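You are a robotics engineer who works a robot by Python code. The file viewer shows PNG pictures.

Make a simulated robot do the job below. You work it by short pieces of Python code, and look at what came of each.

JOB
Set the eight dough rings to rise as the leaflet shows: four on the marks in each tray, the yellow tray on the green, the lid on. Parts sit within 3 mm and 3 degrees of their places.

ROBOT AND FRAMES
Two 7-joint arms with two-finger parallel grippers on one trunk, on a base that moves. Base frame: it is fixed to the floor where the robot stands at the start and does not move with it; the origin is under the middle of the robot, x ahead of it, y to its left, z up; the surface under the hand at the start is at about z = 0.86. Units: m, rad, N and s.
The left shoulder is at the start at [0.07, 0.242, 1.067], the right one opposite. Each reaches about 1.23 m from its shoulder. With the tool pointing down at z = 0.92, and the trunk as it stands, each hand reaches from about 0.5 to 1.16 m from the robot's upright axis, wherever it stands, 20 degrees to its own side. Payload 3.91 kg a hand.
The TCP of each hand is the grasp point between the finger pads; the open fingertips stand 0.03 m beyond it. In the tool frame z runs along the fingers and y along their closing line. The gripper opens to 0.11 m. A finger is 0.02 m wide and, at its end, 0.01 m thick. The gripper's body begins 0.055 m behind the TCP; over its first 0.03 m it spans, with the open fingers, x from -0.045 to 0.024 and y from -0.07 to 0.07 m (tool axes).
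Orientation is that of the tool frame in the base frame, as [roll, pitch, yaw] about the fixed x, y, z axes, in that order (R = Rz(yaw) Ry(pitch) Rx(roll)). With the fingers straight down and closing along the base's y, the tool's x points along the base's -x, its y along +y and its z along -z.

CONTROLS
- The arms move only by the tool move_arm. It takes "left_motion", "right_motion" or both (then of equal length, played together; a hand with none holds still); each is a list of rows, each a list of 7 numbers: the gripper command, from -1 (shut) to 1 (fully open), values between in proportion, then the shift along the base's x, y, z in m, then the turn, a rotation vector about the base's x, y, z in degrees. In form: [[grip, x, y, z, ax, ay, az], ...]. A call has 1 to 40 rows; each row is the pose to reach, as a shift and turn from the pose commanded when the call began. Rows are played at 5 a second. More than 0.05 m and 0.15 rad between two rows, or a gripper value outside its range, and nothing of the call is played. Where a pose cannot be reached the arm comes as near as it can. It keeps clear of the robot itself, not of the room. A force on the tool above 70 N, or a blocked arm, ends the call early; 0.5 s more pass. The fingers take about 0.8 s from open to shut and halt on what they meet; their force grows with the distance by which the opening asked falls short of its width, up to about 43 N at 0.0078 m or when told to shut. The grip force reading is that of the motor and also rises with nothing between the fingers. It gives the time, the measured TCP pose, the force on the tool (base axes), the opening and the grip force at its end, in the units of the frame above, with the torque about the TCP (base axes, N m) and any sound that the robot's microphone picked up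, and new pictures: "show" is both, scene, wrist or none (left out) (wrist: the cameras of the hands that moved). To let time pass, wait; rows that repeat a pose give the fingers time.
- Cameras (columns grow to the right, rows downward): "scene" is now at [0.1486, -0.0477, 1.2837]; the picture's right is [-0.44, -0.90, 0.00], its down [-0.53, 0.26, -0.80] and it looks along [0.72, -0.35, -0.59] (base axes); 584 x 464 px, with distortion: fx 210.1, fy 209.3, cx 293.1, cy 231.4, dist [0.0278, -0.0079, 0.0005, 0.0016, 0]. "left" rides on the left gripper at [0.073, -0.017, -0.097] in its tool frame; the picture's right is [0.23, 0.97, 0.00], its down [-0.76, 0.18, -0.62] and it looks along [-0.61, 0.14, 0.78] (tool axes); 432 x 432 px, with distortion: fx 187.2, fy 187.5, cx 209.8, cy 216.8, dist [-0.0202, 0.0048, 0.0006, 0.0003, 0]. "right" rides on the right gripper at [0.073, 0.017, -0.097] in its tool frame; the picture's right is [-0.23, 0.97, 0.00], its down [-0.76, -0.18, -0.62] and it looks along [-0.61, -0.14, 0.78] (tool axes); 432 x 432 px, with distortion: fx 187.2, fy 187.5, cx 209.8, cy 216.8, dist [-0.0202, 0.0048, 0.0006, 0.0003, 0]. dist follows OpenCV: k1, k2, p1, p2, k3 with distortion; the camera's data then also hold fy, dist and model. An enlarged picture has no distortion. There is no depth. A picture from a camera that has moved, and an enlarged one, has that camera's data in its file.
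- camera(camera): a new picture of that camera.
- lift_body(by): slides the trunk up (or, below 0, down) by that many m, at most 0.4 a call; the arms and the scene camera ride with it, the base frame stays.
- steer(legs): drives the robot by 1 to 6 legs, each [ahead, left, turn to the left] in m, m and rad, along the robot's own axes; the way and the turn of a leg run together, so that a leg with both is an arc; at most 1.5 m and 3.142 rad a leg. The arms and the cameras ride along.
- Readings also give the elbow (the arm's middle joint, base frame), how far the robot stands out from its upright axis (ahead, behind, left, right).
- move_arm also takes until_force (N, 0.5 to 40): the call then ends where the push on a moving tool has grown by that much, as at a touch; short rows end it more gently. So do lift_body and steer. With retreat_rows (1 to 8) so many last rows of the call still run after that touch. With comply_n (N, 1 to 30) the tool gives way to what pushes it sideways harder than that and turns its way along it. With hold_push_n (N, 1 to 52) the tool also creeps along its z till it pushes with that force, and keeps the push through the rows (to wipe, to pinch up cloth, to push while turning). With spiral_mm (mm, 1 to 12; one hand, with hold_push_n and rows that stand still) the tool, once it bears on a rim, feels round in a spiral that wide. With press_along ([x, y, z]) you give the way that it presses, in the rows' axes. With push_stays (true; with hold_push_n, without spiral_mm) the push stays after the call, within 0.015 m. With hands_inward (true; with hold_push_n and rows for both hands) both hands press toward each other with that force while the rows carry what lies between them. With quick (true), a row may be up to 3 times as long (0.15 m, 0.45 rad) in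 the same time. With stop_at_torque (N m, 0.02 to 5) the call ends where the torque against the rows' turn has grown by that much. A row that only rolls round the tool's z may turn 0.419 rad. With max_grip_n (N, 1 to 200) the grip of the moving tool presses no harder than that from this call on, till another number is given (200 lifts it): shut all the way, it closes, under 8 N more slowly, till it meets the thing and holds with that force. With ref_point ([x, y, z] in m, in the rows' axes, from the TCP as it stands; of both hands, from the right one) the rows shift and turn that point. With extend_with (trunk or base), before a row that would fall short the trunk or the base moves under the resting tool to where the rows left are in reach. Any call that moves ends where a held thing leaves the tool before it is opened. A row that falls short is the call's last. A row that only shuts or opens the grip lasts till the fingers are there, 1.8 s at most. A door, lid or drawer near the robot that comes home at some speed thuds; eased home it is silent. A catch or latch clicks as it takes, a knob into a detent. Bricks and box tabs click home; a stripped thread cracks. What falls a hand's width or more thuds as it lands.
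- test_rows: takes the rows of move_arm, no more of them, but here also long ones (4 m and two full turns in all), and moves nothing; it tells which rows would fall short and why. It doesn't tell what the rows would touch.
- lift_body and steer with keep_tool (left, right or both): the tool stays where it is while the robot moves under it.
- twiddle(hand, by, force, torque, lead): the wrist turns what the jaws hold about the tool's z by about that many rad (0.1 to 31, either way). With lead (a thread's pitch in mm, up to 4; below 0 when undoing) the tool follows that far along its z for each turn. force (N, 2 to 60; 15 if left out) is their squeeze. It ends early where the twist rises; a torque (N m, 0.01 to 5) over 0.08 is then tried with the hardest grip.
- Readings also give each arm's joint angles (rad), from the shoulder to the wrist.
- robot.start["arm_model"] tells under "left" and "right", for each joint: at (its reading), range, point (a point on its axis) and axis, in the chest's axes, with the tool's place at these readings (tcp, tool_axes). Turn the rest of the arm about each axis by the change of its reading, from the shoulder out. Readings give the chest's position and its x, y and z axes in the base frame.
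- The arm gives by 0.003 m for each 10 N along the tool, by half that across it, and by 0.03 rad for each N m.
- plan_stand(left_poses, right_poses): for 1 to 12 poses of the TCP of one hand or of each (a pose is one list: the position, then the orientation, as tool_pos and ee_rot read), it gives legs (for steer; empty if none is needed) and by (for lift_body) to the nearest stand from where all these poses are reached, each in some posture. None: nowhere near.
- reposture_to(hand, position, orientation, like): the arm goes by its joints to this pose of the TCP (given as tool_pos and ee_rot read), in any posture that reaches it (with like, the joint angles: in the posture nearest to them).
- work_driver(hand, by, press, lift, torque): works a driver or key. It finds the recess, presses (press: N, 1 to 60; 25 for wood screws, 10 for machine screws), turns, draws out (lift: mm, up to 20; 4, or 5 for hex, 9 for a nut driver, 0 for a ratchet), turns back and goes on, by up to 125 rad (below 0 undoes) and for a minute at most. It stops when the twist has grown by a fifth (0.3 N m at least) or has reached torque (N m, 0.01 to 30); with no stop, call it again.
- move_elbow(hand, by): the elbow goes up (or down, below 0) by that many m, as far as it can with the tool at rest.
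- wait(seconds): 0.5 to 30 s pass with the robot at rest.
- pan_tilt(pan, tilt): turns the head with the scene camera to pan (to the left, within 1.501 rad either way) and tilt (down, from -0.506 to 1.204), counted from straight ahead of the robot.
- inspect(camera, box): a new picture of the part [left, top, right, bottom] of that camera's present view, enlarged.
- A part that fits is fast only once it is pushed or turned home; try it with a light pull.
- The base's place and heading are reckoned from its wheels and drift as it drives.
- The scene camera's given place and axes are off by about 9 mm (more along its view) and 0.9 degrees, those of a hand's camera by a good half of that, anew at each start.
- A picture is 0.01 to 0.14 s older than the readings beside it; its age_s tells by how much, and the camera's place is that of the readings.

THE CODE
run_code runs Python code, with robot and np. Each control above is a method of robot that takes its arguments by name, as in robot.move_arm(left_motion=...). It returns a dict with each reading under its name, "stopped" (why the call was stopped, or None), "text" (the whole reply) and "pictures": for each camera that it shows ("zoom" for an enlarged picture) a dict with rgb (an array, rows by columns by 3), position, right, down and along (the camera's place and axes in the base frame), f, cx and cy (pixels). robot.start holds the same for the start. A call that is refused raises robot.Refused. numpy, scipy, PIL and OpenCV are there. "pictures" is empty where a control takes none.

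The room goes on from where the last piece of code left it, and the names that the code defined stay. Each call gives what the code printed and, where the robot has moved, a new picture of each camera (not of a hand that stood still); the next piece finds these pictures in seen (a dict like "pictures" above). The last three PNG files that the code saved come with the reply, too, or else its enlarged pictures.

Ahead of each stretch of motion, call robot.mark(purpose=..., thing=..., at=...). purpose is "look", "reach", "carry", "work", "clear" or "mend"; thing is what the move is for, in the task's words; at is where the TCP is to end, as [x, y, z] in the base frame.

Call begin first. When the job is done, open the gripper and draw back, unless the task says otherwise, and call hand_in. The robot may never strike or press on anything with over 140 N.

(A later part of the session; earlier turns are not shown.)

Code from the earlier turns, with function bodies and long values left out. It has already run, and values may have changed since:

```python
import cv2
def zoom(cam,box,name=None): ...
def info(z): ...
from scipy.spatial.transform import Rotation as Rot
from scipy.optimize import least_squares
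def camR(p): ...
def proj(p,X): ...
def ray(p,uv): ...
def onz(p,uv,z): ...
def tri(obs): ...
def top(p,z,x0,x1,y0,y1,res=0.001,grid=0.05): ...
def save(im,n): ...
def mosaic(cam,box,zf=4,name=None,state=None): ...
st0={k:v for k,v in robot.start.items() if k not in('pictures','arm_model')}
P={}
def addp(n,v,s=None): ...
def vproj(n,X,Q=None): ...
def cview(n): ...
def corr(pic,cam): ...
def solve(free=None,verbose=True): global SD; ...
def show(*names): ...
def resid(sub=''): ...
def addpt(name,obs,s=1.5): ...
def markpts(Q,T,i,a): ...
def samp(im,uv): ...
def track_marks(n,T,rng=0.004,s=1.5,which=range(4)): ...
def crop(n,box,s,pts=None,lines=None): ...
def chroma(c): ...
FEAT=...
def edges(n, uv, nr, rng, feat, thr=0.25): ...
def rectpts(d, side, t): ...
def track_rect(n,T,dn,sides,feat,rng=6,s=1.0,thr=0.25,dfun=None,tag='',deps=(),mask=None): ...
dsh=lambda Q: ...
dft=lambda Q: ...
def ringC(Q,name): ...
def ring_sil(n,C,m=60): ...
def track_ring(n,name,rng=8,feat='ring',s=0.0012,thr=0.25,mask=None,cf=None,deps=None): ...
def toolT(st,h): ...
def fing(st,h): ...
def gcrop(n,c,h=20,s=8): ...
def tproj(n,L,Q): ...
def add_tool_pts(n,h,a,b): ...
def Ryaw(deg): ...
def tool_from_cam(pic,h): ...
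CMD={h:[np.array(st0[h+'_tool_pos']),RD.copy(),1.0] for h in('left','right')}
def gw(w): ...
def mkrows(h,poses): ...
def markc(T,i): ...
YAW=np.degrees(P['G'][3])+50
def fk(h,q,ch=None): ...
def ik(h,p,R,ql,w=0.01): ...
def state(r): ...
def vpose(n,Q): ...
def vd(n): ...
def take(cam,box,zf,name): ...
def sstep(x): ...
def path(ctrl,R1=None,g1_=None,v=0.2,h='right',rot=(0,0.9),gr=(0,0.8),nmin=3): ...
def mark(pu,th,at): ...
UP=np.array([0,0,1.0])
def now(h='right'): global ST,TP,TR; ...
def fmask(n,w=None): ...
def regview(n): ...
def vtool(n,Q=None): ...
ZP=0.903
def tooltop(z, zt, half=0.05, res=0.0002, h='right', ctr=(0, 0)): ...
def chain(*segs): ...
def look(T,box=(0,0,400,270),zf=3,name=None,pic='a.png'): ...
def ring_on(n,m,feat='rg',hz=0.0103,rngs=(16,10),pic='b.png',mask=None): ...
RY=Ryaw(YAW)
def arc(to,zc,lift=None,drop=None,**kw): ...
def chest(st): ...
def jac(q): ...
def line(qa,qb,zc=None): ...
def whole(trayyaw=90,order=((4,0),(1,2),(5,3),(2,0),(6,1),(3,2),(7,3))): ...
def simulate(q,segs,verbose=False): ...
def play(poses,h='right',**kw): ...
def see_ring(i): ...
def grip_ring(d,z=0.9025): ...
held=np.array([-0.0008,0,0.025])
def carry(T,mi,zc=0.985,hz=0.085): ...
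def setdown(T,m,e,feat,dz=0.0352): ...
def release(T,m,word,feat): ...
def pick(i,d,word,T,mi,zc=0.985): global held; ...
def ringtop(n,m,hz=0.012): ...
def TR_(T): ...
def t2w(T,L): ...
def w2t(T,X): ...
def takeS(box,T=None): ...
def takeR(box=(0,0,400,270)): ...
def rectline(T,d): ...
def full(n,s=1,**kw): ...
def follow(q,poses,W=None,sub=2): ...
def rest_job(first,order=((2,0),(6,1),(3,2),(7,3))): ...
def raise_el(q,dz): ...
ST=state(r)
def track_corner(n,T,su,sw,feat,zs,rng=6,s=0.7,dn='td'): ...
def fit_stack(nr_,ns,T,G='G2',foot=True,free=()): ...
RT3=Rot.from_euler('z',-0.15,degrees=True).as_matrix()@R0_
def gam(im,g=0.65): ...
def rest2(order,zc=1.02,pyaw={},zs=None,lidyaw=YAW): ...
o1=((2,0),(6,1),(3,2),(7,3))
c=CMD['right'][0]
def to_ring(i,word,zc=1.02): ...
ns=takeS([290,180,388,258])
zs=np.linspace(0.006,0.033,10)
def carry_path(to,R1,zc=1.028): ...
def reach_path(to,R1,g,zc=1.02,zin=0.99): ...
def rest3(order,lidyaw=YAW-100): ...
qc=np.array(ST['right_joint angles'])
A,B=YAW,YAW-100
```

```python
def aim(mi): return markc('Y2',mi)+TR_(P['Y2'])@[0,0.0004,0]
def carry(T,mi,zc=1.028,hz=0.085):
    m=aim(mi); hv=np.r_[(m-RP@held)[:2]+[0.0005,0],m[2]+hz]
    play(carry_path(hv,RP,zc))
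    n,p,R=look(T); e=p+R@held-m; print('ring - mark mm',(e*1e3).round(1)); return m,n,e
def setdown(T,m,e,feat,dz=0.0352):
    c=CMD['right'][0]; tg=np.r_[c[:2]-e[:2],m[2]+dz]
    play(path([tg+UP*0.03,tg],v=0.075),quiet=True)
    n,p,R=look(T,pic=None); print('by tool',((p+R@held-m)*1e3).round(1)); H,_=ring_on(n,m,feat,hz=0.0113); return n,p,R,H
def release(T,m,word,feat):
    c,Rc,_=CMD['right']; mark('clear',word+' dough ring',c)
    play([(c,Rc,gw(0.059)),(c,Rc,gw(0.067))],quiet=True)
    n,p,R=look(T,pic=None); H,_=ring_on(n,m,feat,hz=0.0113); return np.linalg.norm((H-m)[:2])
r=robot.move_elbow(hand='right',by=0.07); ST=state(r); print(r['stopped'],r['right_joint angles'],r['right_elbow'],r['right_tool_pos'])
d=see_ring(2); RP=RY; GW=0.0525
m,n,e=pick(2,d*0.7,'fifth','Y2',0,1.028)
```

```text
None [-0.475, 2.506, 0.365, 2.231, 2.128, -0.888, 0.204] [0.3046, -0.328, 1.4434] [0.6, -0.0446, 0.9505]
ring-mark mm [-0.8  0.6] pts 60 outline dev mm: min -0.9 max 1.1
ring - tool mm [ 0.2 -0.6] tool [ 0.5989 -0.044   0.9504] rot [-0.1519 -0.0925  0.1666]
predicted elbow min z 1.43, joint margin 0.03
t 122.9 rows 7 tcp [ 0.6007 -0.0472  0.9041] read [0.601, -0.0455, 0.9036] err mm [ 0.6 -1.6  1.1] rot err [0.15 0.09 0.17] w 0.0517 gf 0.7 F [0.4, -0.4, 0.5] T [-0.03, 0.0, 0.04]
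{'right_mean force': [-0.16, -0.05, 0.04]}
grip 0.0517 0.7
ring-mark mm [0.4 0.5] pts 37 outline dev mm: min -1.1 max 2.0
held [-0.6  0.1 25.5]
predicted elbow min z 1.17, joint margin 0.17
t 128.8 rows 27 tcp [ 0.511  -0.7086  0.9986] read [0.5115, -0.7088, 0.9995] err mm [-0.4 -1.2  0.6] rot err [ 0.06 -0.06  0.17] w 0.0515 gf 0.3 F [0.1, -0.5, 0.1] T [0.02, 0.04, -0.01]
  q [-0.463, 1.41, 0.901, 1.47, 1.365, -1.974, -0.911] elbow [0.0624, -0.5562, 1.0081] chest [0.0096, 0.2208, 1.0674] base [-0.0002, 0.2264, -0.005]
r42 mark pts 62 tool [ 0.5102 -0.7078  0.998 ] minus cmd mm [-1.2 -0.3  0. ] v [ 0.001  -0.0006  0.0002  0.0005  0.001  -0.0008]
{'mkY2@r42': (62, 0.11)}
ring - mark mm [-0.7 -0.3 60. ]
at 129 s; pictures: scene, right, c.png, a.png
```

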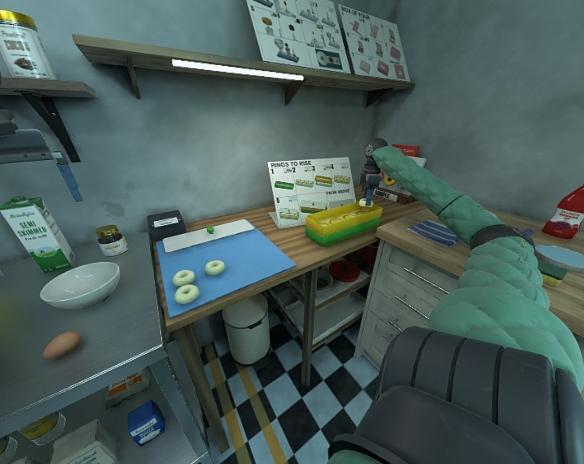

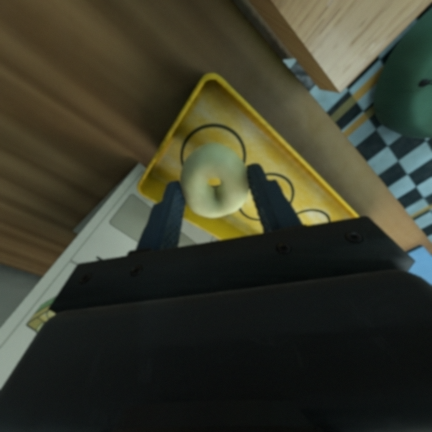

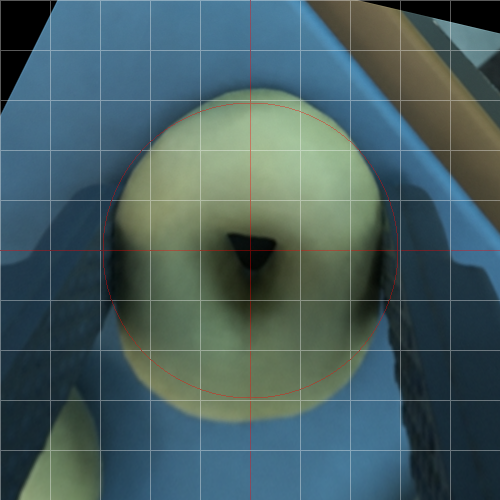

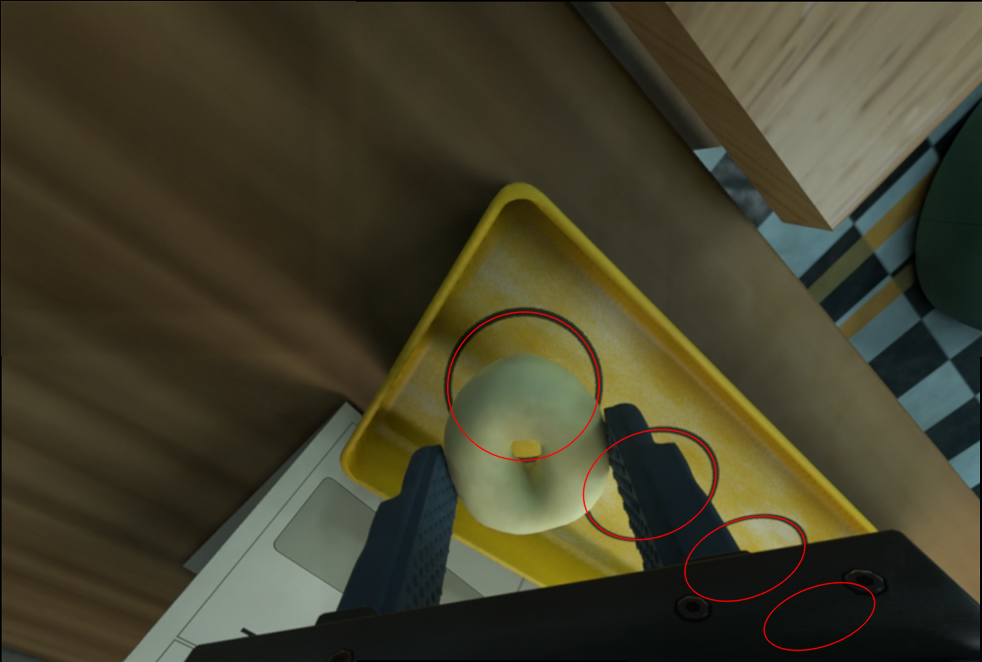

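```python
qc=np.array(ST['right_joint angles']); a0,b0,E0=fk('right',qc); print(ST['stopped'],[k for k in ST if k not in st0],E0[3])
q=qc.copy()
for k in range(12):
    q=raise_el(q,0.025); print(q.round(2),fk('right',q)[2][3].round(3))
def posture(p,R,q2,seed=None):
    def f(q):
        a,b,_=fk('right',q); return np.r_[(a-p)*3,Rot.from_matrix(b@R.T).as_rotvec(),q[1]-q2]
    return least_squares(f,np.array([0.0,2.3,-0.3,1.8,2.2,-1.0,-0.5]) if seed is None else seed).x
def jpath(qa,qb,n=9):
    for s in np.linspace(0,1,n):
        a,b,E=fk('right',qa+(qb-qa)*s); print('   tool',a.round(3),'tilt %.1f'%np.degrees(np.arccos(np.clip(-b[2,2],-1,1))),'yaw %.0f'%np.degrees(np.arctan2(-b[1,0],-b[0,0])),'elbow',E[3].round(2))
for q2 in(2.0,2.2):
    q=posture(a0,b0,q2); print(q.round(2)); jpath(qc,q,7)
Q=follow(qc,path([CMD['right'][0]-UP*0.05],v=0.075)); print('descent as is',Q[-1].round(2),fk('right',Q[-1])[2][3])
```

```text
None [] [ 0.0741 -0.5571  0.9996]
[-0.79  1.44  1.16  1.47  1.43 -1.92 -0.9 ] [ 0.063 -0.559  1.025]
[-1.2   1.45  1.51  1.47  1.49 -1.86 -0.89] [ 0.055 -0.56   1.05 ]
[-1.63  1.45  1.87  1.47  1.55 -1.8  -0.89] [ 0.048 -0.56   1.075]
[-1.97  1.42  2.15  1.47  1.61 -1.75 -0.89] [ 0.043 -0.559  1.1  ]
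[-2.22  1.39  2.33  1.47  1.66 -1.69 -0.89] [ 0.04  -0.556  1.125]
[-2.4   1.35  2.45  1.47  1.72 -1.64 -0.9 ] [ 0.038 -0.553  1.15 ]
[-2.53  1.31  2.51  1.47  1.78 -1.58 -0.91] [ 0.039 -0.548  1.175]
[-2.64  1.27  2.56  1.47  1.83 -1.53 -0.92] [ 0.04  -0.542  1.2  ]
[-2.73  1.23  2.58  1.47  1.89 -1.47 -0.94] [ 0.044 -0.535  1.225]
[-2.81  1.18  2.59  1.47  1.96 -1.42 -0.96] [ 0.05  -0.527  1.25 ]
[-2.88  1.13  2.59  1.47  2.02 -1.37 -0.99] [ 0.058 -0.518  1.275]
[-2.95  1.08  2.58  1.47  2.1  -1.31 -1.02] [ 0.068 -0.507  1.3  ]
[ 0.27  2.   -0.55  1.47  2.01 -1.37 -0.98]
   tool [ 0.513 -0.706  0.998] tilt 0.2 yaw 38 elbow [ 0.07 -0.56  1.  ]
   tool [ 0.571 -0.666  0.996] tilt 0.2 yaw 44 elbow [ 0.1  -0.56  1.04]
   tool [ 0.603 -0.639  0.994] tilt 0.6 yaw 48 elbow [ 0.12 -0.56  1.09]
   tool [ 0.613 -0.63   0.992] tilt 1.2 yaw 50 elbow [ 0.12 -0.55  1.14]
   tool [ 0.601 -0.639  0.992] tilt 1.5 yaw 48 elbow [ 0.11 -0.55  1.18]
   tool [ 0.568 -0.666  0.994] tilt 1.3 yaw 44 elbow [ 0.09 -0.53  1.23]
   tool [ 0.513 -0.706  0.998] tilt 0.2 yaw 38 elbow [ 0.06 -0.52  1.27]
[ 0.01  2.2  -0.61  1.47  2.32 -1.16 -1.13]
   tool [ 0.513 -0.706  0.998] tilt 0.2 yaw 38 elbow [ 0.07 -0.56  1.  ]
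   tool [ 0.583 -0.654  0.99 ] tilt 1.1 yaw 47 elbow [ 0.11 -0.56  1.06]
   tool [ 0.62  -0.617  0.977] tilt 2.8 yaw 53 elbow [ 0.13 -0.56  1.12]
   tool [ 0.629 -0.604  0.966] tilt 4.4 yaw 55 elbow [ 0.15 -0.54  1.18]
   tool [ 0.614 -0.616  0.962] tilt 5.0 yaw 53 elbow [ 0.15 -0.53  1.24]
   tool [ 0.575 -0.652  0.971] tilt 3.7 yaw 47 elbow [ 0.13 -0.5   1.31]
   tool [ 0.513 -0.706  0.998] tilt 0.2 yaw 38 elbow [ 0.11 -0.47  1.36]
descent as is [-0.48  1.37  0.87  1.49  1.35 -1.91 -0.91] [ 0.0625 -0.5539  0.9784]
at 129 s; pictures: none, as the robot has not moved
```

```python
mark('mend','fifth dough ring (raise the elbow clear of the counter)',CMD['right'][0])
r=robot.move_elbow(hand='right',by=0.042); ST=state(r); print(r['stopped'],r['right_joint angles'],r['right_elbow'],r['right_tool_pos'],[k for k in ST if k not in st0])
z=zoom('scene',[370,170,584,330],'b.png'); cz=corr(z,'scene')
print('sponge',onz(cz,[(383,277),(512,332)],0.92),'edge',onz(cz,[(20,172),(584,440)],0.92))
Q=follow(np.array(ST['right_joint angles']),path([CMD['right'][0]-UP*0.05],v=0.075)); print('descent',Q[-1].round(2),fk('right',Q[-1])[2][3])
n,p,R=look('Y2'); e=p+R@held-m; print('ring - mark mm',(e*1e3).round(1))
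```

```text
None [-1.103, 1.45, 1.421, 1.471, 1.478, -1.873, -0.895] [0.0465, -0.5586, 1.0478] [0.5112, -0.7084, 0.9995] []
sponge [[ 0.0285 -0.6345  0.92  ]
 [-0.0611 -0.6093  0.92  ]] edge [[ 0.4001 -0.5939  0.92  ]
 [-0.0907 -0.4785  0.92  ]]
descent [-1.14  1.42  1.36  1.49  1.49 -1.78 -0.89] [ 0.0441 -0.5591  1.037 ]
r43 mark pts 60 tool [ 0.5099 -0.7074  0.998 ] minus cmd mm [-1.6  0.   0. ] v [ 0.0009 -0.0006  0.0003  0.0005  0.001  -0.0008]
{'mkY2@r43': (60, 0.11)}
ring - mark mm [-1.1  0.  60. ]
at 131 s; pictures: scene, b.png, a.png
```

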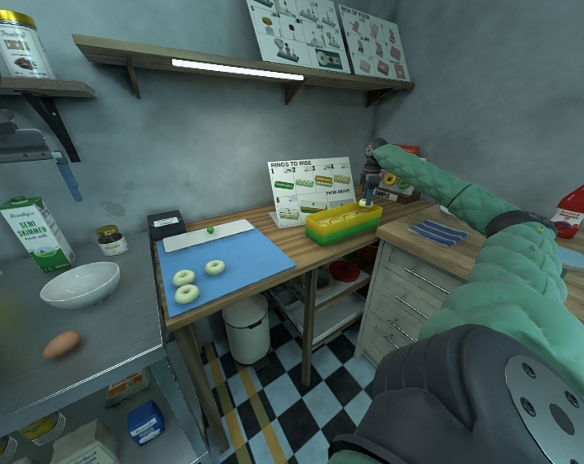

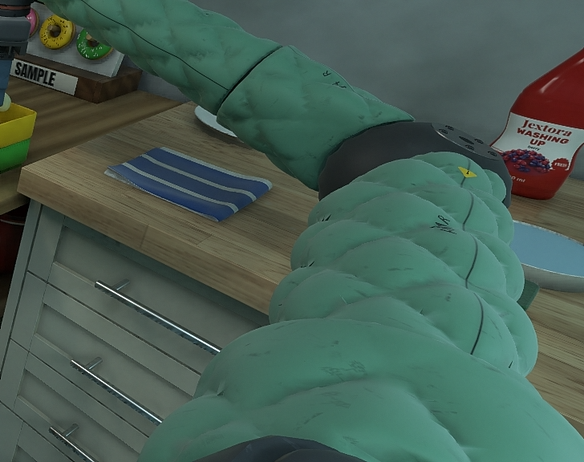

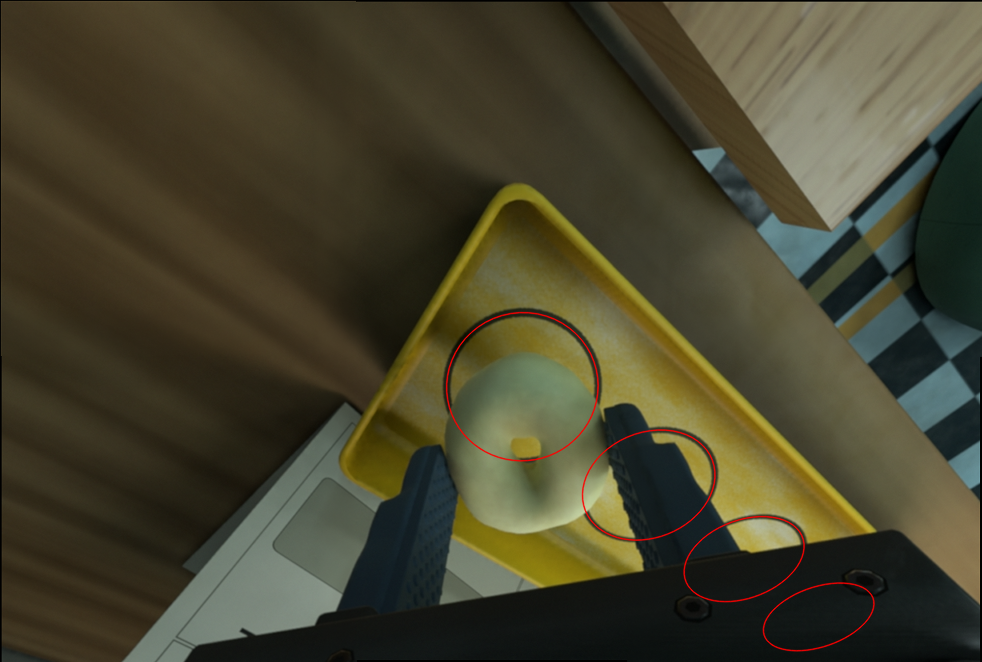

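```python
FEAT['ry']=lambda c:(c[...,1]+3)/(c[...,0]+6)*1.0+np.log(c[...,2]+10)*0.5+np.log(c[...,1]+10)*0.2
n,p,R,H=setdown('Y2',m,e,'ry')
```

```text
t 132.6 rows 5 tcp [ 0.5115 -0.7073  0.9471] read [0.5118, -0.7075, 0.9481] err mm [-1.1  0.2 -1. ] rot err [0.01 0.13 0.22] w 0.0516 gf 0.2 F [-1.1, 0.1, 1.7] T [0.03, -0.02, 0.0]
r44 mark pts 27 tool [ 0.512  -0.7064  0.9477] minus cmd mm [-0.6  1.1 -0.5] v [ 0.0006  0.0009  0.0001 -0.0004  0.0002  0.0001]
{'mkY2@r44': (27, 0.13)}
by tool [0.9 1.1 9.7]
ring-mark mm [0.6 0.7] pts 33 outline dev mm: min -0.6 max 1.9
at 133 s; pictures: scene, right, b.png
```

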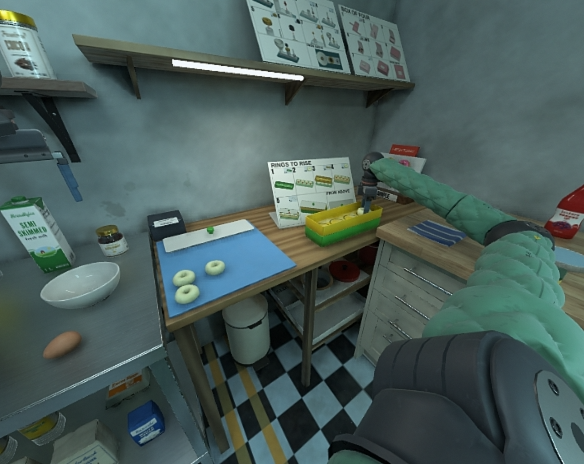

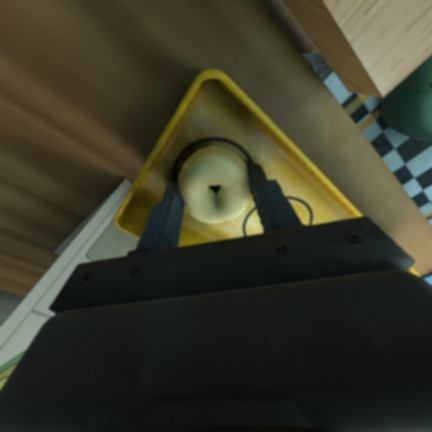

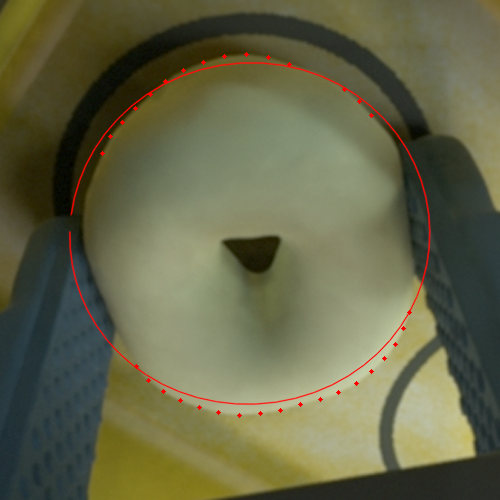

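```python
err=release('Y2',m,'fifth','ry'); qc=np.array(ST['right_joint angles']); print(qc,ST['right_elbow'])
qu=follow(qc,path([np.r_[CMD['right'][0][:2],1.02]],v=0.12))[-1]; print('up',qu.round(2))
seedR=np.array([-0.6,2.45,0.45,2.1,2.05,-0.95,0.2]); seedM=np.array([0.0,2.1,-0.3,1.7,2.05,-1.15,-0.8])
q6=posture(np.r_[P['R6'],0.96],RY,2.48,seedR); print('R6',q6.round(2)); jpath(qu,q6)
for ri,mi in((6,1),(3,2),(7,3)):
    qa=posture(np.r_[P['R%d'%ri],0.96],RY,2.5,seedR); qb=posture(np.r_[aim(mi)[:2],1.005],RY,2.1,seedM); print(ri,qa.round(2),qb.round(2)); jpath(qa,qb,7)
```

```text
t 133.3 rows 2 tcp [ 0.5122 -0.7078  0.9454] read [0.5137, -0.7075, 0.9457] err mm [-0.4 -0.3 -2.8] rot err [0.11 0.22 0.13] w 0.0669 gf 0.1 F [0.6, 0.4, 0.0] T [-0.03, -0.01, 0.02]
{'right_mean force': [-0.07, -0.07, 0.49]}
r45 mark pts 26 tool [ 0.5118 -0.7069  0.9465] minus cmd mm [-0.7  0.6 -1.6] v [ 0.0009  0.0007 -0.0009 -0.0003  0.0008 -0.0004]
{'mkY2@r45': (26, 0.46)}
ring-mark mm [0.6 1. ] pts 48 outline dev mm: min -1.8 max 2.0
[-0.897  1.421  1.164  1.487  1.45  -1.819 -0.894] [0.0403, -0.5548, 1.028]
up [-0.85  1.46  1.24  1.46  1.44 -1.94 -0.9 ]
R6 [-0.58  2.48  0.44  2.05  2.14 -0.99  0.12]
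   tool [ 0.513 -0.707  1.02 ] tilt 0.2 yaw 38 elbow [ 0.07 -0.56  1.04]
   tool [ 0.606 -0.618  1.045] tilt 4.4 yaw 42 elbow [ 0.12 -0.56  1.08]
   tool [ 0.676 -0.518  1.06 ] tilt 7.3 yaw 46 elbow [ 0.17 -0.55  1.12]
   tool [ 0.721 -0.415  1.064] tilt 8.7 yaw 48 elbow [ 0.21 -0.53  1.17]
   tool [ 0.744 -0.317  1.057] tilt 8.8 yaw 50 elbow [ 0.25 -0.51  1.22]
   tool [ 0.747 -0.229  1.041] tilt 7.6 yaw 49 elbow [ 0.29 -0.48  1.27]
   tool [ 0.734 -0.156  1.017] tilt 5.5 yaw 47 elbow [ 0.31 -0.44  1.32]
   tool [ 0.71  -0.1    0.989] tilt 2.9 yaw 43 elbow [ 0.34 -0.39  1.36]
   tool [ 0.678 -0.062  0.96 ] tilt 0.2 yaw 38 elbow [ 0.35 -0.34  1.41]
6 [-0.57  2.5   0.42  2.05  2.16 -0.97  0.1 ] [ 0.19  2.1  -0.52  1.63  2.09 -1.28 -0.87]
   tool [ 0.678 -0.062  0.96 ] tilt 0.2 yaw 38 elbow [ 0.35 -0.33  1.41]
   tool [ 0.694 -0.172  0.996] tilt 3.5 yaw 37 elbow [ 0.29 -0.36  1.42]
   tool [ 0.688 -0.282  1.026] tilt 5.6 yaw 36 elbow [ 0.24 -0.4   1.42]
   tool [ 0.663 -0.386  1.044] tilt 6.1 yaw 35 elbow [ 0.19 -0.42  1.41]
   tool [ 0.625 -0.48   1.047] tilt 5.3 yaw 35 elbow [ 0.14 -0.45  1.39]
   tool [ 0.579 -0.562  1.033] tilt 3.2 yaw 36 elbow [ 0.1  -0.48  1.36]
   tool [ 0.53  -0.629  1.005] tilt 0.2 yaw 38 elbow [ 0.06 -0.5   1.32]
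3 [-0.69  2.5   0.69  2.16  2.05 -1.04  0.41] [ 0.18  2.1  -0.44  1.76  2.06 -1.28 -0.71]
   tool [0.627 0.045 0.96 ] tilt 0.2 yaw 38 elbow [ 0.39 -0.33  1.39]
   tool [ 0.661 -0.063  0.991] tilt 4.1 yaw 36 elbow [ 0.33 -0.36  1.41]
   tool [ 0.672 -0.175  1.019] tilt 6.4 yaw 35 elbow [ 0.27 -0.39  1.41]
   tool [ 0.661 -0.285  1.039] tilt 7.0 yaw 35 elbow [ 0.21 -0.42  1.4 ]
   tool [ 0.633 -0.387  1.045] tilt 6.0 yaw 35 elbow [ 0.15 -0.45  1.39]
   tool [ 0.593 -0.477  1.033] tilt 3.6 yaw 36 elbow [ 0.11 -0.47  1.36]
   tool [ 0.548 -0.551  1.005] tilt 0.2 yaw 38 elbow [ 0.07 -0.49  1.32]
7 [-0.76  2.5   0.71  2.    2.06 -1.09  0.3 ] [ 0.13  2.1  -0.32  1.87  2.04 -1.27 -0.55]
   tool [0.697 0.025 0.96 ] tilt 0.2 yaw 38 elbow [ 0.41 -0.32  1.37]
   tool [ 0.707 -0.078  0.99 ] tilt 3.9 yaw 37 elbow [ 0.35 -0.36  1.39]
   tool [ 0.7   -0.177  1.017] tilt 6.1 yaw 35 elbow [ 0.29 -0.39  1.4 ]
   tool [ 0.677 -0.27   1.034] tilt 6.7 yaw 35 elbow [ 0.23 -0.42  1.4 ]
   tool [ 0.644 -0.352  1.039] tilt 5.7 yaw 35 elbow [ 0.17 -0.45  1.38]
   tool [ 0.605 -0.42   1.029] tilt 3.4 yaw 36 elbow [ 0.13 -0.47  1.36]
   tool [ 0.566 -0.473  1.005] tilt 0.2 yaw 38 elbow [ 0.08 -0.49  1.33]
at 133 s; pictures: scene, right, b.png
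```

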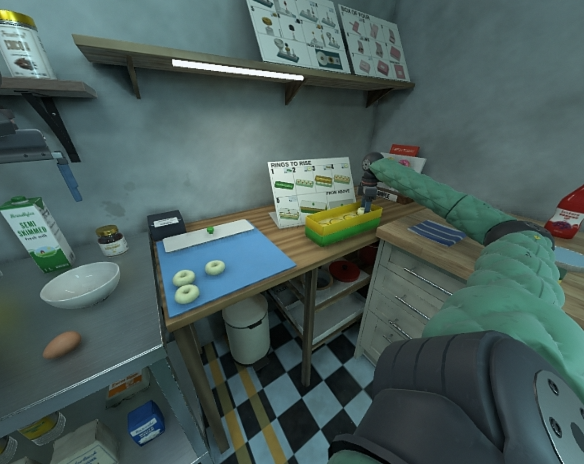

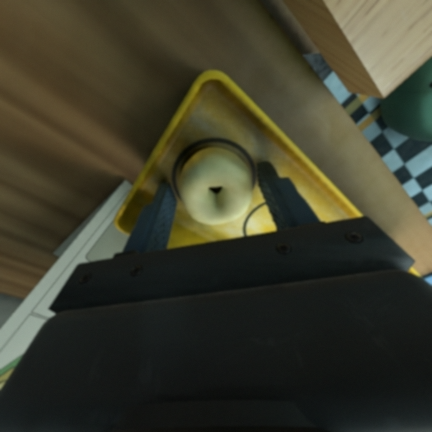

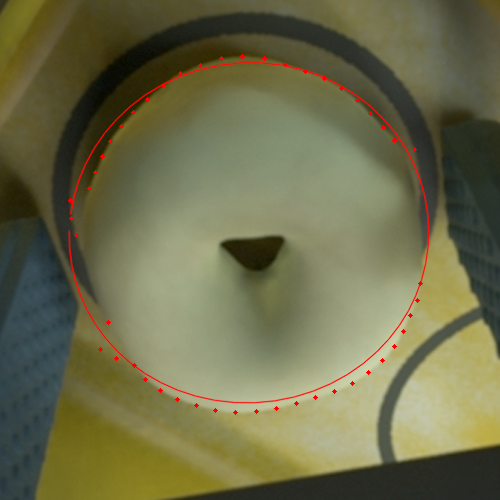

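```python
def swing(p,R,q2,seed):
    global ST
    q=posture(np.asarray(p),R,q2,seed)
    r=robot.reposture_to(hand='right',position=[float(x) for x in p],orientation=Rot.from_matrix(R).as_euler('xyz').tolist(),like=q.tolist()); ST=state(r)
    print('t',r['t'],r['stopped'],'tcp',r['right_tool_pos'],'q',r['right_joint angles'],'elbow',r['right_elbow'],'w',r['right_gripper_width'],r['right_finger_force'],{k:v for k,v in ST.items() if k not in st0})
    assert not r['stopped']; CMD['right']=[np.array(p,float),R,CMD['right'][2]]
mark('reach','sixth dough ring',np.r_[P['R6'],ZP])
ps=path([np.r_[CMD['right'][0][:2],1.0]],g1_=gw(0.071),gr=(0.6,1),v=0.12); r=play(ps)
swing(np.r_[P['R6'],0.95],RY,2.48,seedR)
d=see_ring(6)
z=zoom('scene',[370,170,584,330],'b.png')
```

```text
t 134.6 rows 4 tcp [ 0.513  -0.7072  1.0001] read [0.5127, -0.7075, 1.0006] err mm [0.4 0.3 0.1] rot err [0.17 0.27 0.15] w 0.0707 gf 0.0 F [0.0, 0.1, 0.5] T [0.02, -0.01, 0.03]
  q [-0.841, 1.447, 1.199, 1.468, 1.443, -1.911, -0.895] elbow [0.0524, -0.5571, 1.0352] chest [0.0098, 0.2218, 1.0667] base [-0.0002, 0.2264, -0.005]
t 138.9 None tcp [0.6777, -0.0621, 0.9503] q [-0.606, 2.463, 0.464, 2.053, 2.107, -0.993, 0.141] elbow [0.3449, -0.3434, 1.4056] w 0.0707 0.1 {}
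ring-mark mm [ 0.6 -0.8] pts 60 outline dev mm: min -1.2 max 1.2
ring - tool mm [ 0.4 -0.9] tool [ 0.6782 -0.0623  0.9504] rot [-0.1801 -0.0448 -0.0764]
at 139 s; pictures: scene, right, a.png, b.png
```

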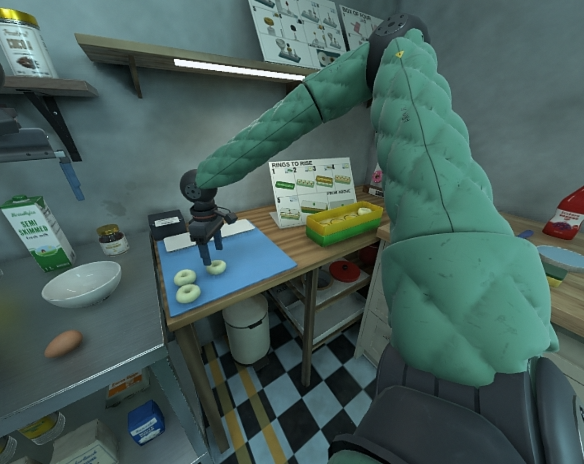

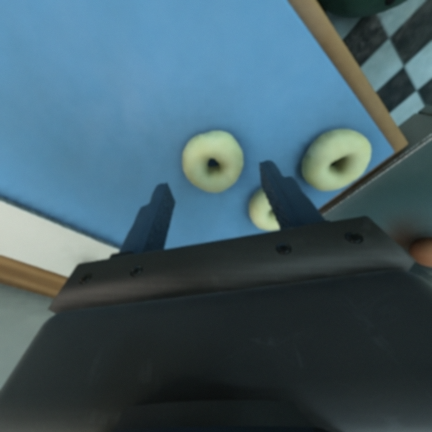

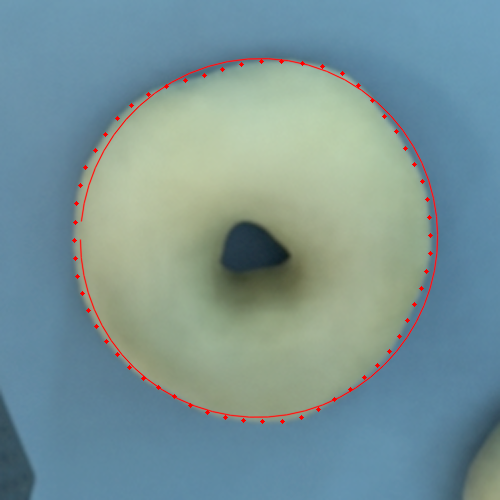

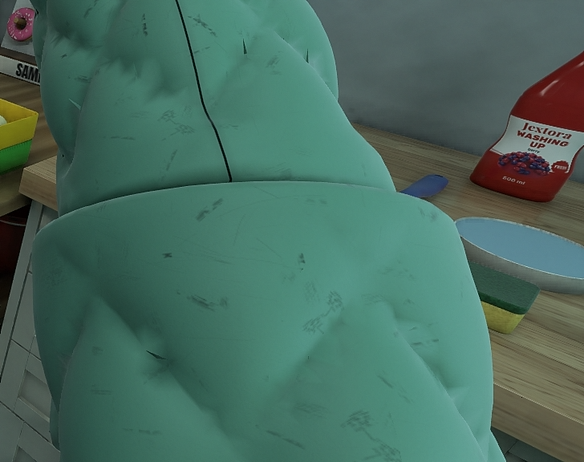

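```python
def carry(T,mi,zc=None,hz=0.09):
    m=aim(mi); hv=np.r_[(m-RY@held)[:2],m[2]+hz]
    play(path([np.r_[CMD['right'][0][:2],0.955]],v=0.1),quiet=True)
    swing(hv,RY,2.12,seedM)
    n,p,R=look(T); e=p+R@held-m; print('ring - mark mm',(e*1e3).round(1)); return m,n,e
GW=0.052
m,n,e=pick(6,d*0.7,'sixth','Y2',1)
save(ring_on(n,aim(0),'ry',pic=None,hz=0.0113,rngs=(16,12))[1],'b.png')
```

```text
predicted elbow min z 1.38, joint margin 0.09
t 141.7 rows 7 tcp [ 0.6772 -0.0621  0.9035] read [0.6774, -0.063, 0.9031] err mm [-1.1  0.9  0.5] rot err [0.16 0.12 0.07] w 0.0511 gf 1.1 F [-0.1, 0.0, 0.1] T [0.0, 0.0, -0.02]
{'right_mean force': [0.33, 0.0, 0.19]}
grip 0.0511 1.1
ring-mark mm [0.8 0.4] pts 33 outline dev mm: min -0.8 max 2.0
held [-0.9 -0.2 24.9]
t 142.9 rows 4 tcp [ 0.6777 -0.0631  0.9547] read [0.6792, -0.0614, 0.9547] err mm [-0.6 -0.  -0.3] rot err [0.07 0.18 0.04] w 0.0511 gf 0.2 F [0.3, 0.3, -1.1] T [0.02, 0.0, -0.03]
t 146.9 None tcp [0.5286, -0.6307, 1.0035] q [0.211, 2.077, -0.513, 1.627, 2.066, -1.299, -0.855] elbow [0.0498, -0.4969, 1.3156] w 0.0506 0.6 {}
r48 mark pts 86 tool [ 0.5281 -0.6293  1.0023] minus cmd mm [-0.8  0.5 -0.7] v [ 0.0017 -0.0013  0.0005  0.0001  0.001   0.0009]
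{'mkY2@r48': (86, 0.43)}
ring - mark mm [-0.9  0.5 64.3]
ring-mark mm [-0.8  2. ] pts 60 outline dev mm: min -2.3 max 2.4
at 147 s; pictures: scene, right, c.png, a.png, b.png
```

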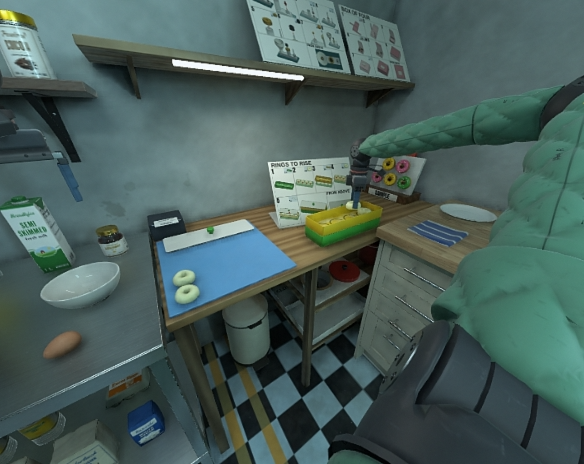

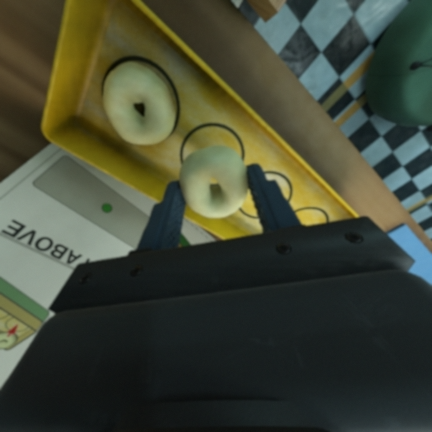

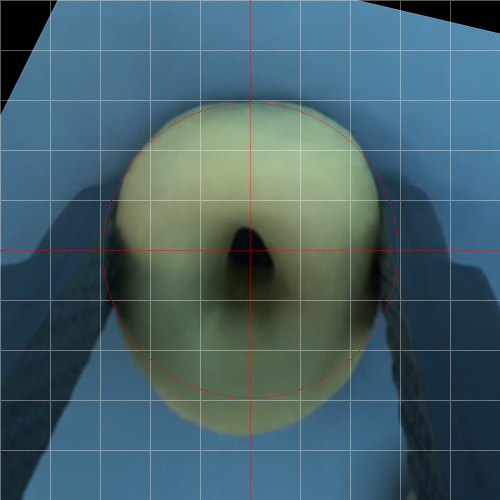

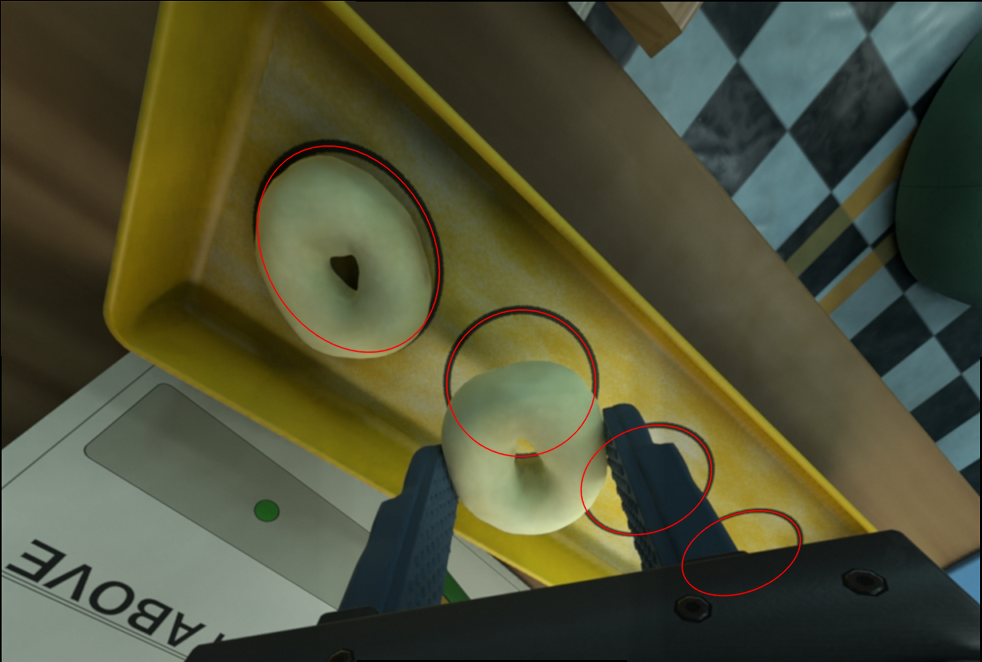

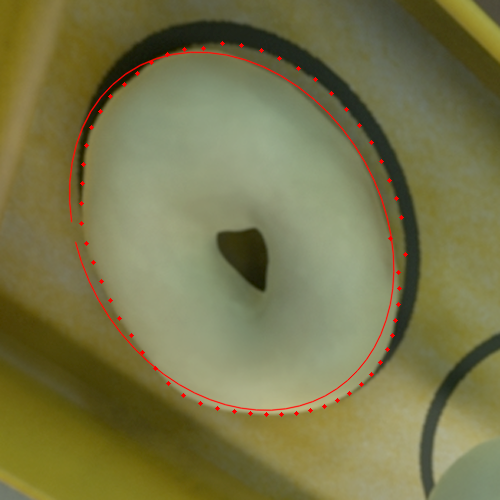

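```python
def _ry(c):
    f=(c[...,1]+3)/(c[...,0]+3)*1.5+(c[...,2]+3)/(c[...,0]+3)*1.5
    dark=sstep((0.55-c[...,0]/c[:,:1,0])/0.25)
    f=f*(1-dark)+(f[:,:1]-0.6)*dark
    return np.maximum(np.minimum.accumulate(f,axis=1),f[:,:1]-0.45)*2
FEAT['ry']=_ry
a=ring_on(n,aim(0),'ry',pic=None,hz=0.0113,rngs=(16,12))[1]
n,p,R,H=setdown('Y2',m,e*0.6,'ry')
save(a,'a.png'); save(ring_on(n,aim(0),'ry',pic=None,hz=0.0113,rngs=(20,14))[1],'c.png')
```

```text
ring-mark mm [0.9 2.1] pts 60 outline dev mm: min -2.8 max 1.5
t 148.6 rows 6 tcp [ 0.5295 -0.6299  0.9483] read [0.5305, -0.6301, 0.9482] err mm [0.1 0.2 0.1] rot err [ 0.08  0.05 -0.18] w 0.0514 gf 0.5 F [-0.4, -0.8, 0.7] T [-0.01, -0.02, -0.02]
r49 mark pts 54 tool [ 0.5286 -0.629   0.9477] minus cmd mm [-0.8  1.1 -0.4] v [ 0.0009 -0.0008  0.0001 -0.0006  0.0026 -0.0015]
{'mkY2@r49': (54, 0.92)}
by tool [-0.3  0.8  9.8]
ring-mark mm [-0.3  1.4] pts 37 outline dev mm: min -2.2 max 1.2
ring-mark mm [0.9 1.4] pts 60 outline dev mm: min -2.8 max 1.8
at 149 s; pictures: scene, right, b.png, a.png, c.png
```

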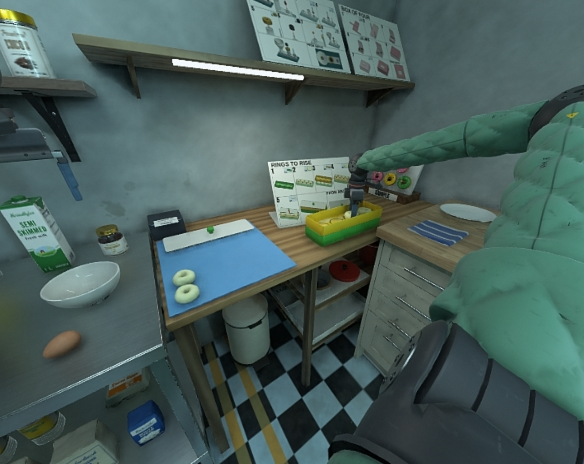

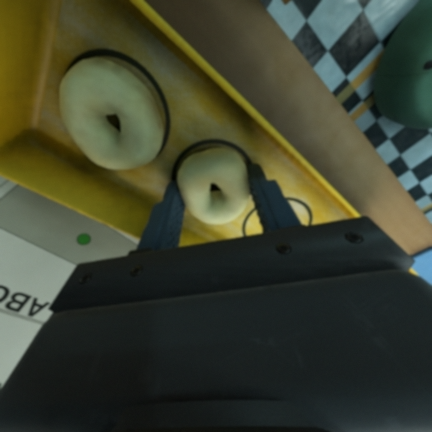

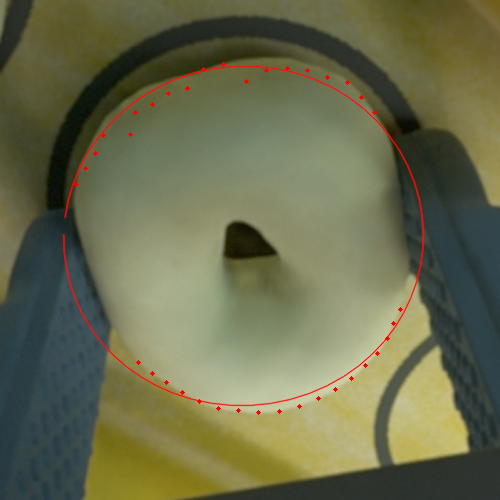

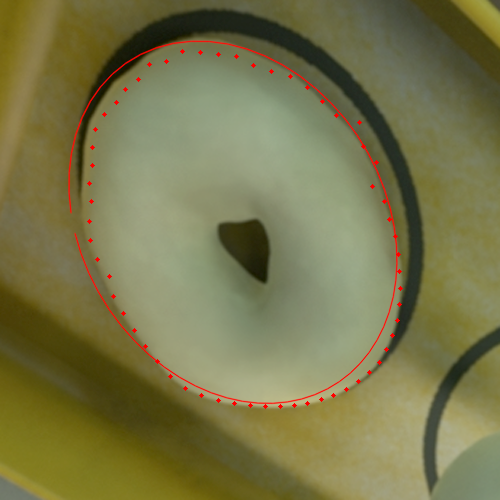

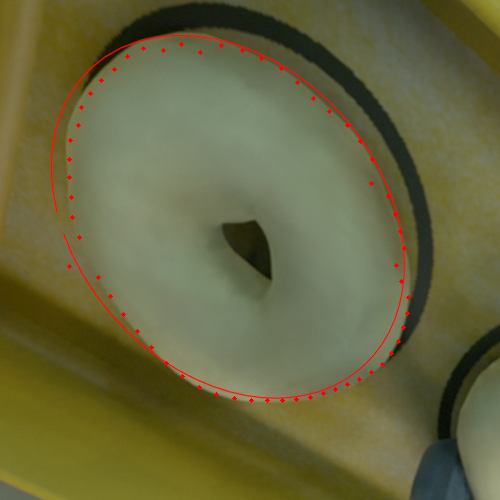

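```python
YV=['r42','r43','r44','r45','r48','r49']
def refit():
    for it in range(2):
        solve(['Y2']+['v_'+x for x in YV]+['v_s39']); [track_marks(x,'Y2',0.002,1.0) for x in YV]
    solve(['Y2']+['v_'+x for x in YV]+['v_s39']); show('Y2'); resid('mkY2')
refit()
def ringtop2(n,m,hz=0.011,res=0.00016):
    cv=cview(n); im=top(cv,m[2]+hz,m[0]-0.04,m[0]+0.04,m[1]-0.04,m[1]+0.04,res,0)[:500,:500].astype(np.float32)
    im=cv2.GaussianBlur(im,(0,0),1.2); im=im+1.5*(im-cv2.GaussianBlur(im,(0,0),8)); im=np.clip(im*170/np.percentile(im,85),0,255).astype(np.uint8)
    X=onz(cv,ring_sil(n,m+UP*hz)[0],m[2]+hz)
    for x in X: cv2.circle(im,(int(round((m[1]+0.04-x[1])/res)),int(round((m[0]+0.04-x[0])/res))),1,(255,0,0),-1)
    cv2.circle(im,(250,250),int(0.003/res),(255,0,0),1); cv2.putText(im,n,(3,12),0,0.45,(255,255,255),1); return im
save(np.vstack([np.hstack([ringtop2(x,markc('Y2',0)) for x in('r45','r48')]),np.hstack([ringtop2('r49',markc('Y2',i)) for i in(0,1)])]),'a.png')
p,R=vtool('r49'); print('sixth by tool vs mark',(p+R@held-markc('Y2',1))*1e3)
```

```text
Y2 [0.5391, -0.5914, 0.9127, -0.231] +- [0.0002, 0.0003, 0.0002, 0.0007]
{'mkY2@s39': (79, 0.16), 'mkY2@r42': (62, 0.1), 'mkY2@r43': (60, 0.1), 'mkY2@r44': (27, 0.16), 'mkY2@r45': (25, 0.43), 'mkY2@r48': (86, 0.43), 'mkY2@r49': (54, 0.92)}
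sixth by tool vs mark [-0.2407  1.2384  9.7736]
at 149 s; pictures: a.png
```

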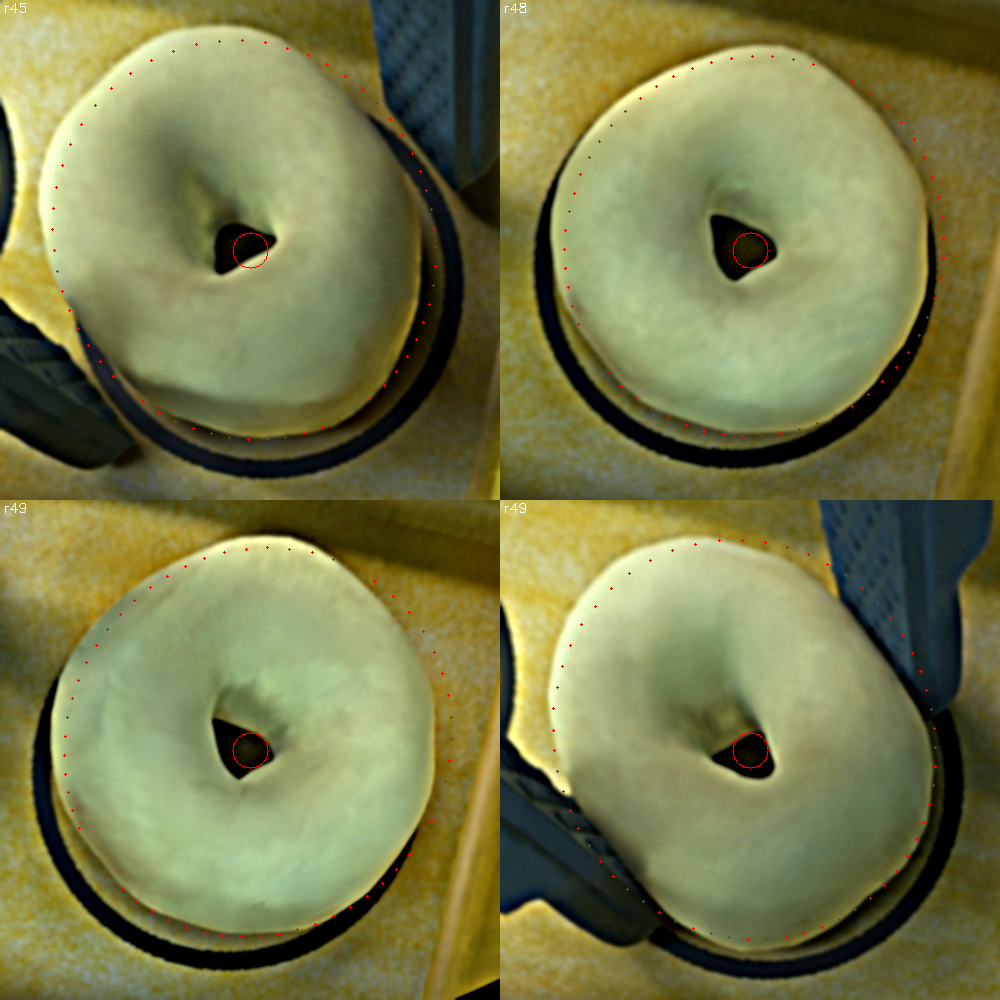

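```python
FEAT['ry']=lambda c:(c[...,1]+3)/(c[...,0]+6)*1.0+np.log(c[...,2]+10)*0.5+np.log(c[...,1]+10)*0.2
def aim(mi): return markc('Y2',mi)
_ring_on=ring_on
def ring_on(n,m,feat='rg',**kw):
    if feat=='ry':
        fm=fmask(n); cv=cview(n); kw['mask']=lambda uv:fm(uv)&(np.abs(np.linalg.norm(onz(cv,uv,m[2])-m,axis=1)-0.031)>0.0007)
    return _ring_on(n,m,feat,**kw)
m=aim(1); c,Rc,g=CMD['right']; c=c+[0,-0.0008,0]; mark('clear','sixth dough ring',c)
play([(c,Rc,g),(c,Rc,gw(0.059)),(c,Rc,gw(0.067))],quiet=True)
n,p,R=look('Y2',pic=None); YV.append(n); H,_=ring_on(n,m,'ry',hz=0.0113,pic=None); ring_on(n,aim(0),'ry',hz=0.0113,pic=None); save(ringtop2(n,m),'b.png')
def to_ring(i,word):
    mark('reach',word+' dough ring',np.r_[P['R%d'%i],ZP])
    play(path([np.r_[CMD['right'][0][:2],1.003]],g1_=gw(0.071),gr=(0.6,1),v=0.12),quiet=True)
    swing(np.r_[P['R%d'%i],0.95],RY,2.5,seedR); return see_ring(i)
if np.linalg.norm((H-m)[:2])<0.0018: d=to_ring(3,'seventh')
```

```text
t 149.8 rows 3 tcp [ 0.5308 -0.6295  0.9475] read [0.5311, -0.6323, 0.9485] err mm [ 1.3  1.4 -0.6] rot err [ 0.17  0.14 -0.13] w 0.0672 gf 0.1 F [-0.3, 0.3, -0.1] T [0.0, 0.0, -0.01]
{'right_mean force': [-0.13, -0.18, 0.08]}
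r50 mark pts 56 tool [ 0.5301 -0.6305  0.9468] minus cmd mm [ 0.7  0.4 -1.4] v [-0.0008 -0.0013 -0.0001 -0.0005  0.0009  0.0001]
{'mkY2@r50': (56, 0.96)}
ring-mark mm [-0.9  1.1] pts 40 outline dev mm: min -1.3 max 1.7
ring-mark mm [0.9 1.8] pts 47 outline dev mm: min -1.3 max 1.2
t 151.2 rows 4 tcp [ 0.528  -0.6321  1.0025] read [0.528, -0.6319, 1.0029] err mm [-1.5 -1.2 -0.5] rot err [ 0.03  0.11 -0.03] w 0.071 gf 0.1 F [-0.4, -0.3, -0.2] T [0.0, 0.02, -0.02]
t 155.1 None tcp [0.6265, 0.0451, 0.9508] q [-0.695, 2.505, 0.679, 2.166, 2.039, -1.023, 0.419] elbow [0.3777, -0.3198, 1.3924] w 0.071 0.2 {}
ring-mark mm [-0.4  1.2] pts 60 outline dev mm: min -0.7 max 1.1
ring - tool mm [ 0.6 -0.4] tool [0.6257 0.0466 0.9508] rot [-0.1258  0.1378  0.0984]
at 155 s; pictures: scene, right, b.png, a.png
```

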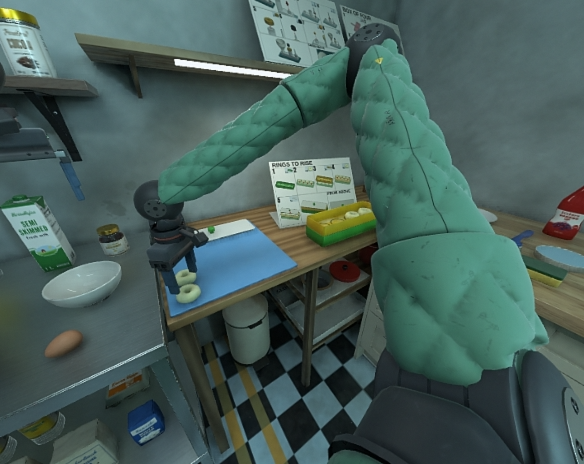

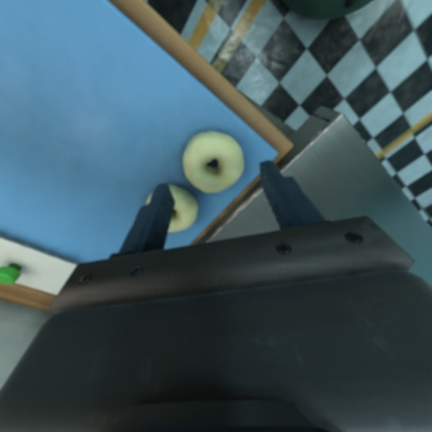

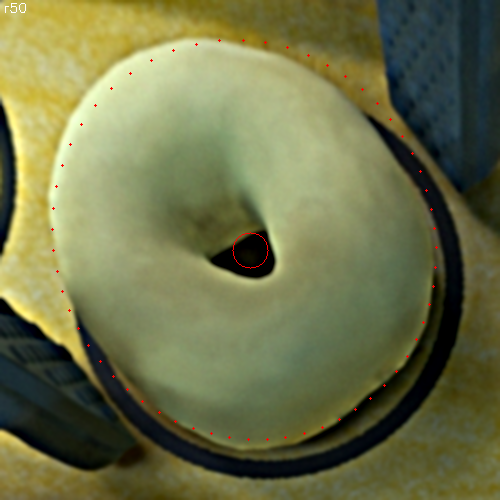

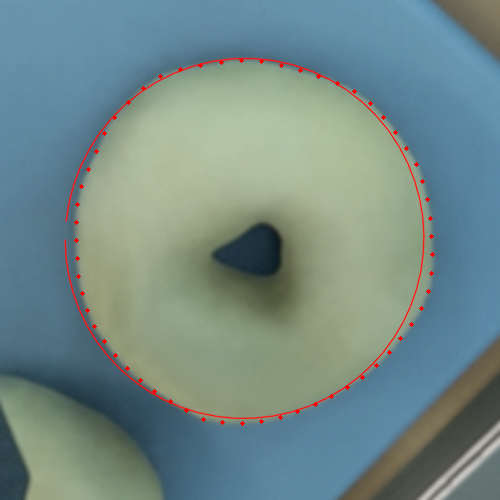

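```python
m,n,e=pick(3,d*0.7,'seventh','Y2',2); YV.append(n)
ring_on(n,aim(1),'ry',hz=0.0113,pic=None); save(ringtop2(n,aim(1)),'b.png')
```

```text
predicted elbow min z 1.37, joint margin 0.04
t 157.7 rows 7 tcp [0.6262 0.0459 0.9039] read [0.6275, 0.0447, 0.9034] err mm [-0.9  1.1  0.9] rot err [0.15 0.23 0.12] w 0.0513 gf 0.5 F [-1.0, -0.2, -0.2] T [0.02, 0.02, 0.01]
{'right_mean force': [0.03, -0.14, 0.04]}
grip 0.0513 0.5
Traceback (most recent call last):
  File "code70", line 2, in <module>
    m,n,e=pick(3,d*0.7,'seventh','Y2',2); YV.append(n)
          ~~~~^^^^^^^^^^^^^^^^^^^^^^^^^^
  File "code40", line 5, in pick
    assert ST['right_finger_force']>=0.6,'weak grip'
           ^^^^^^^^^^^^^^^^^^^^^^^^^^^^^
AssertionError: weak grip
at 158 s; pictures: scene, right, 440_zoom.png
```

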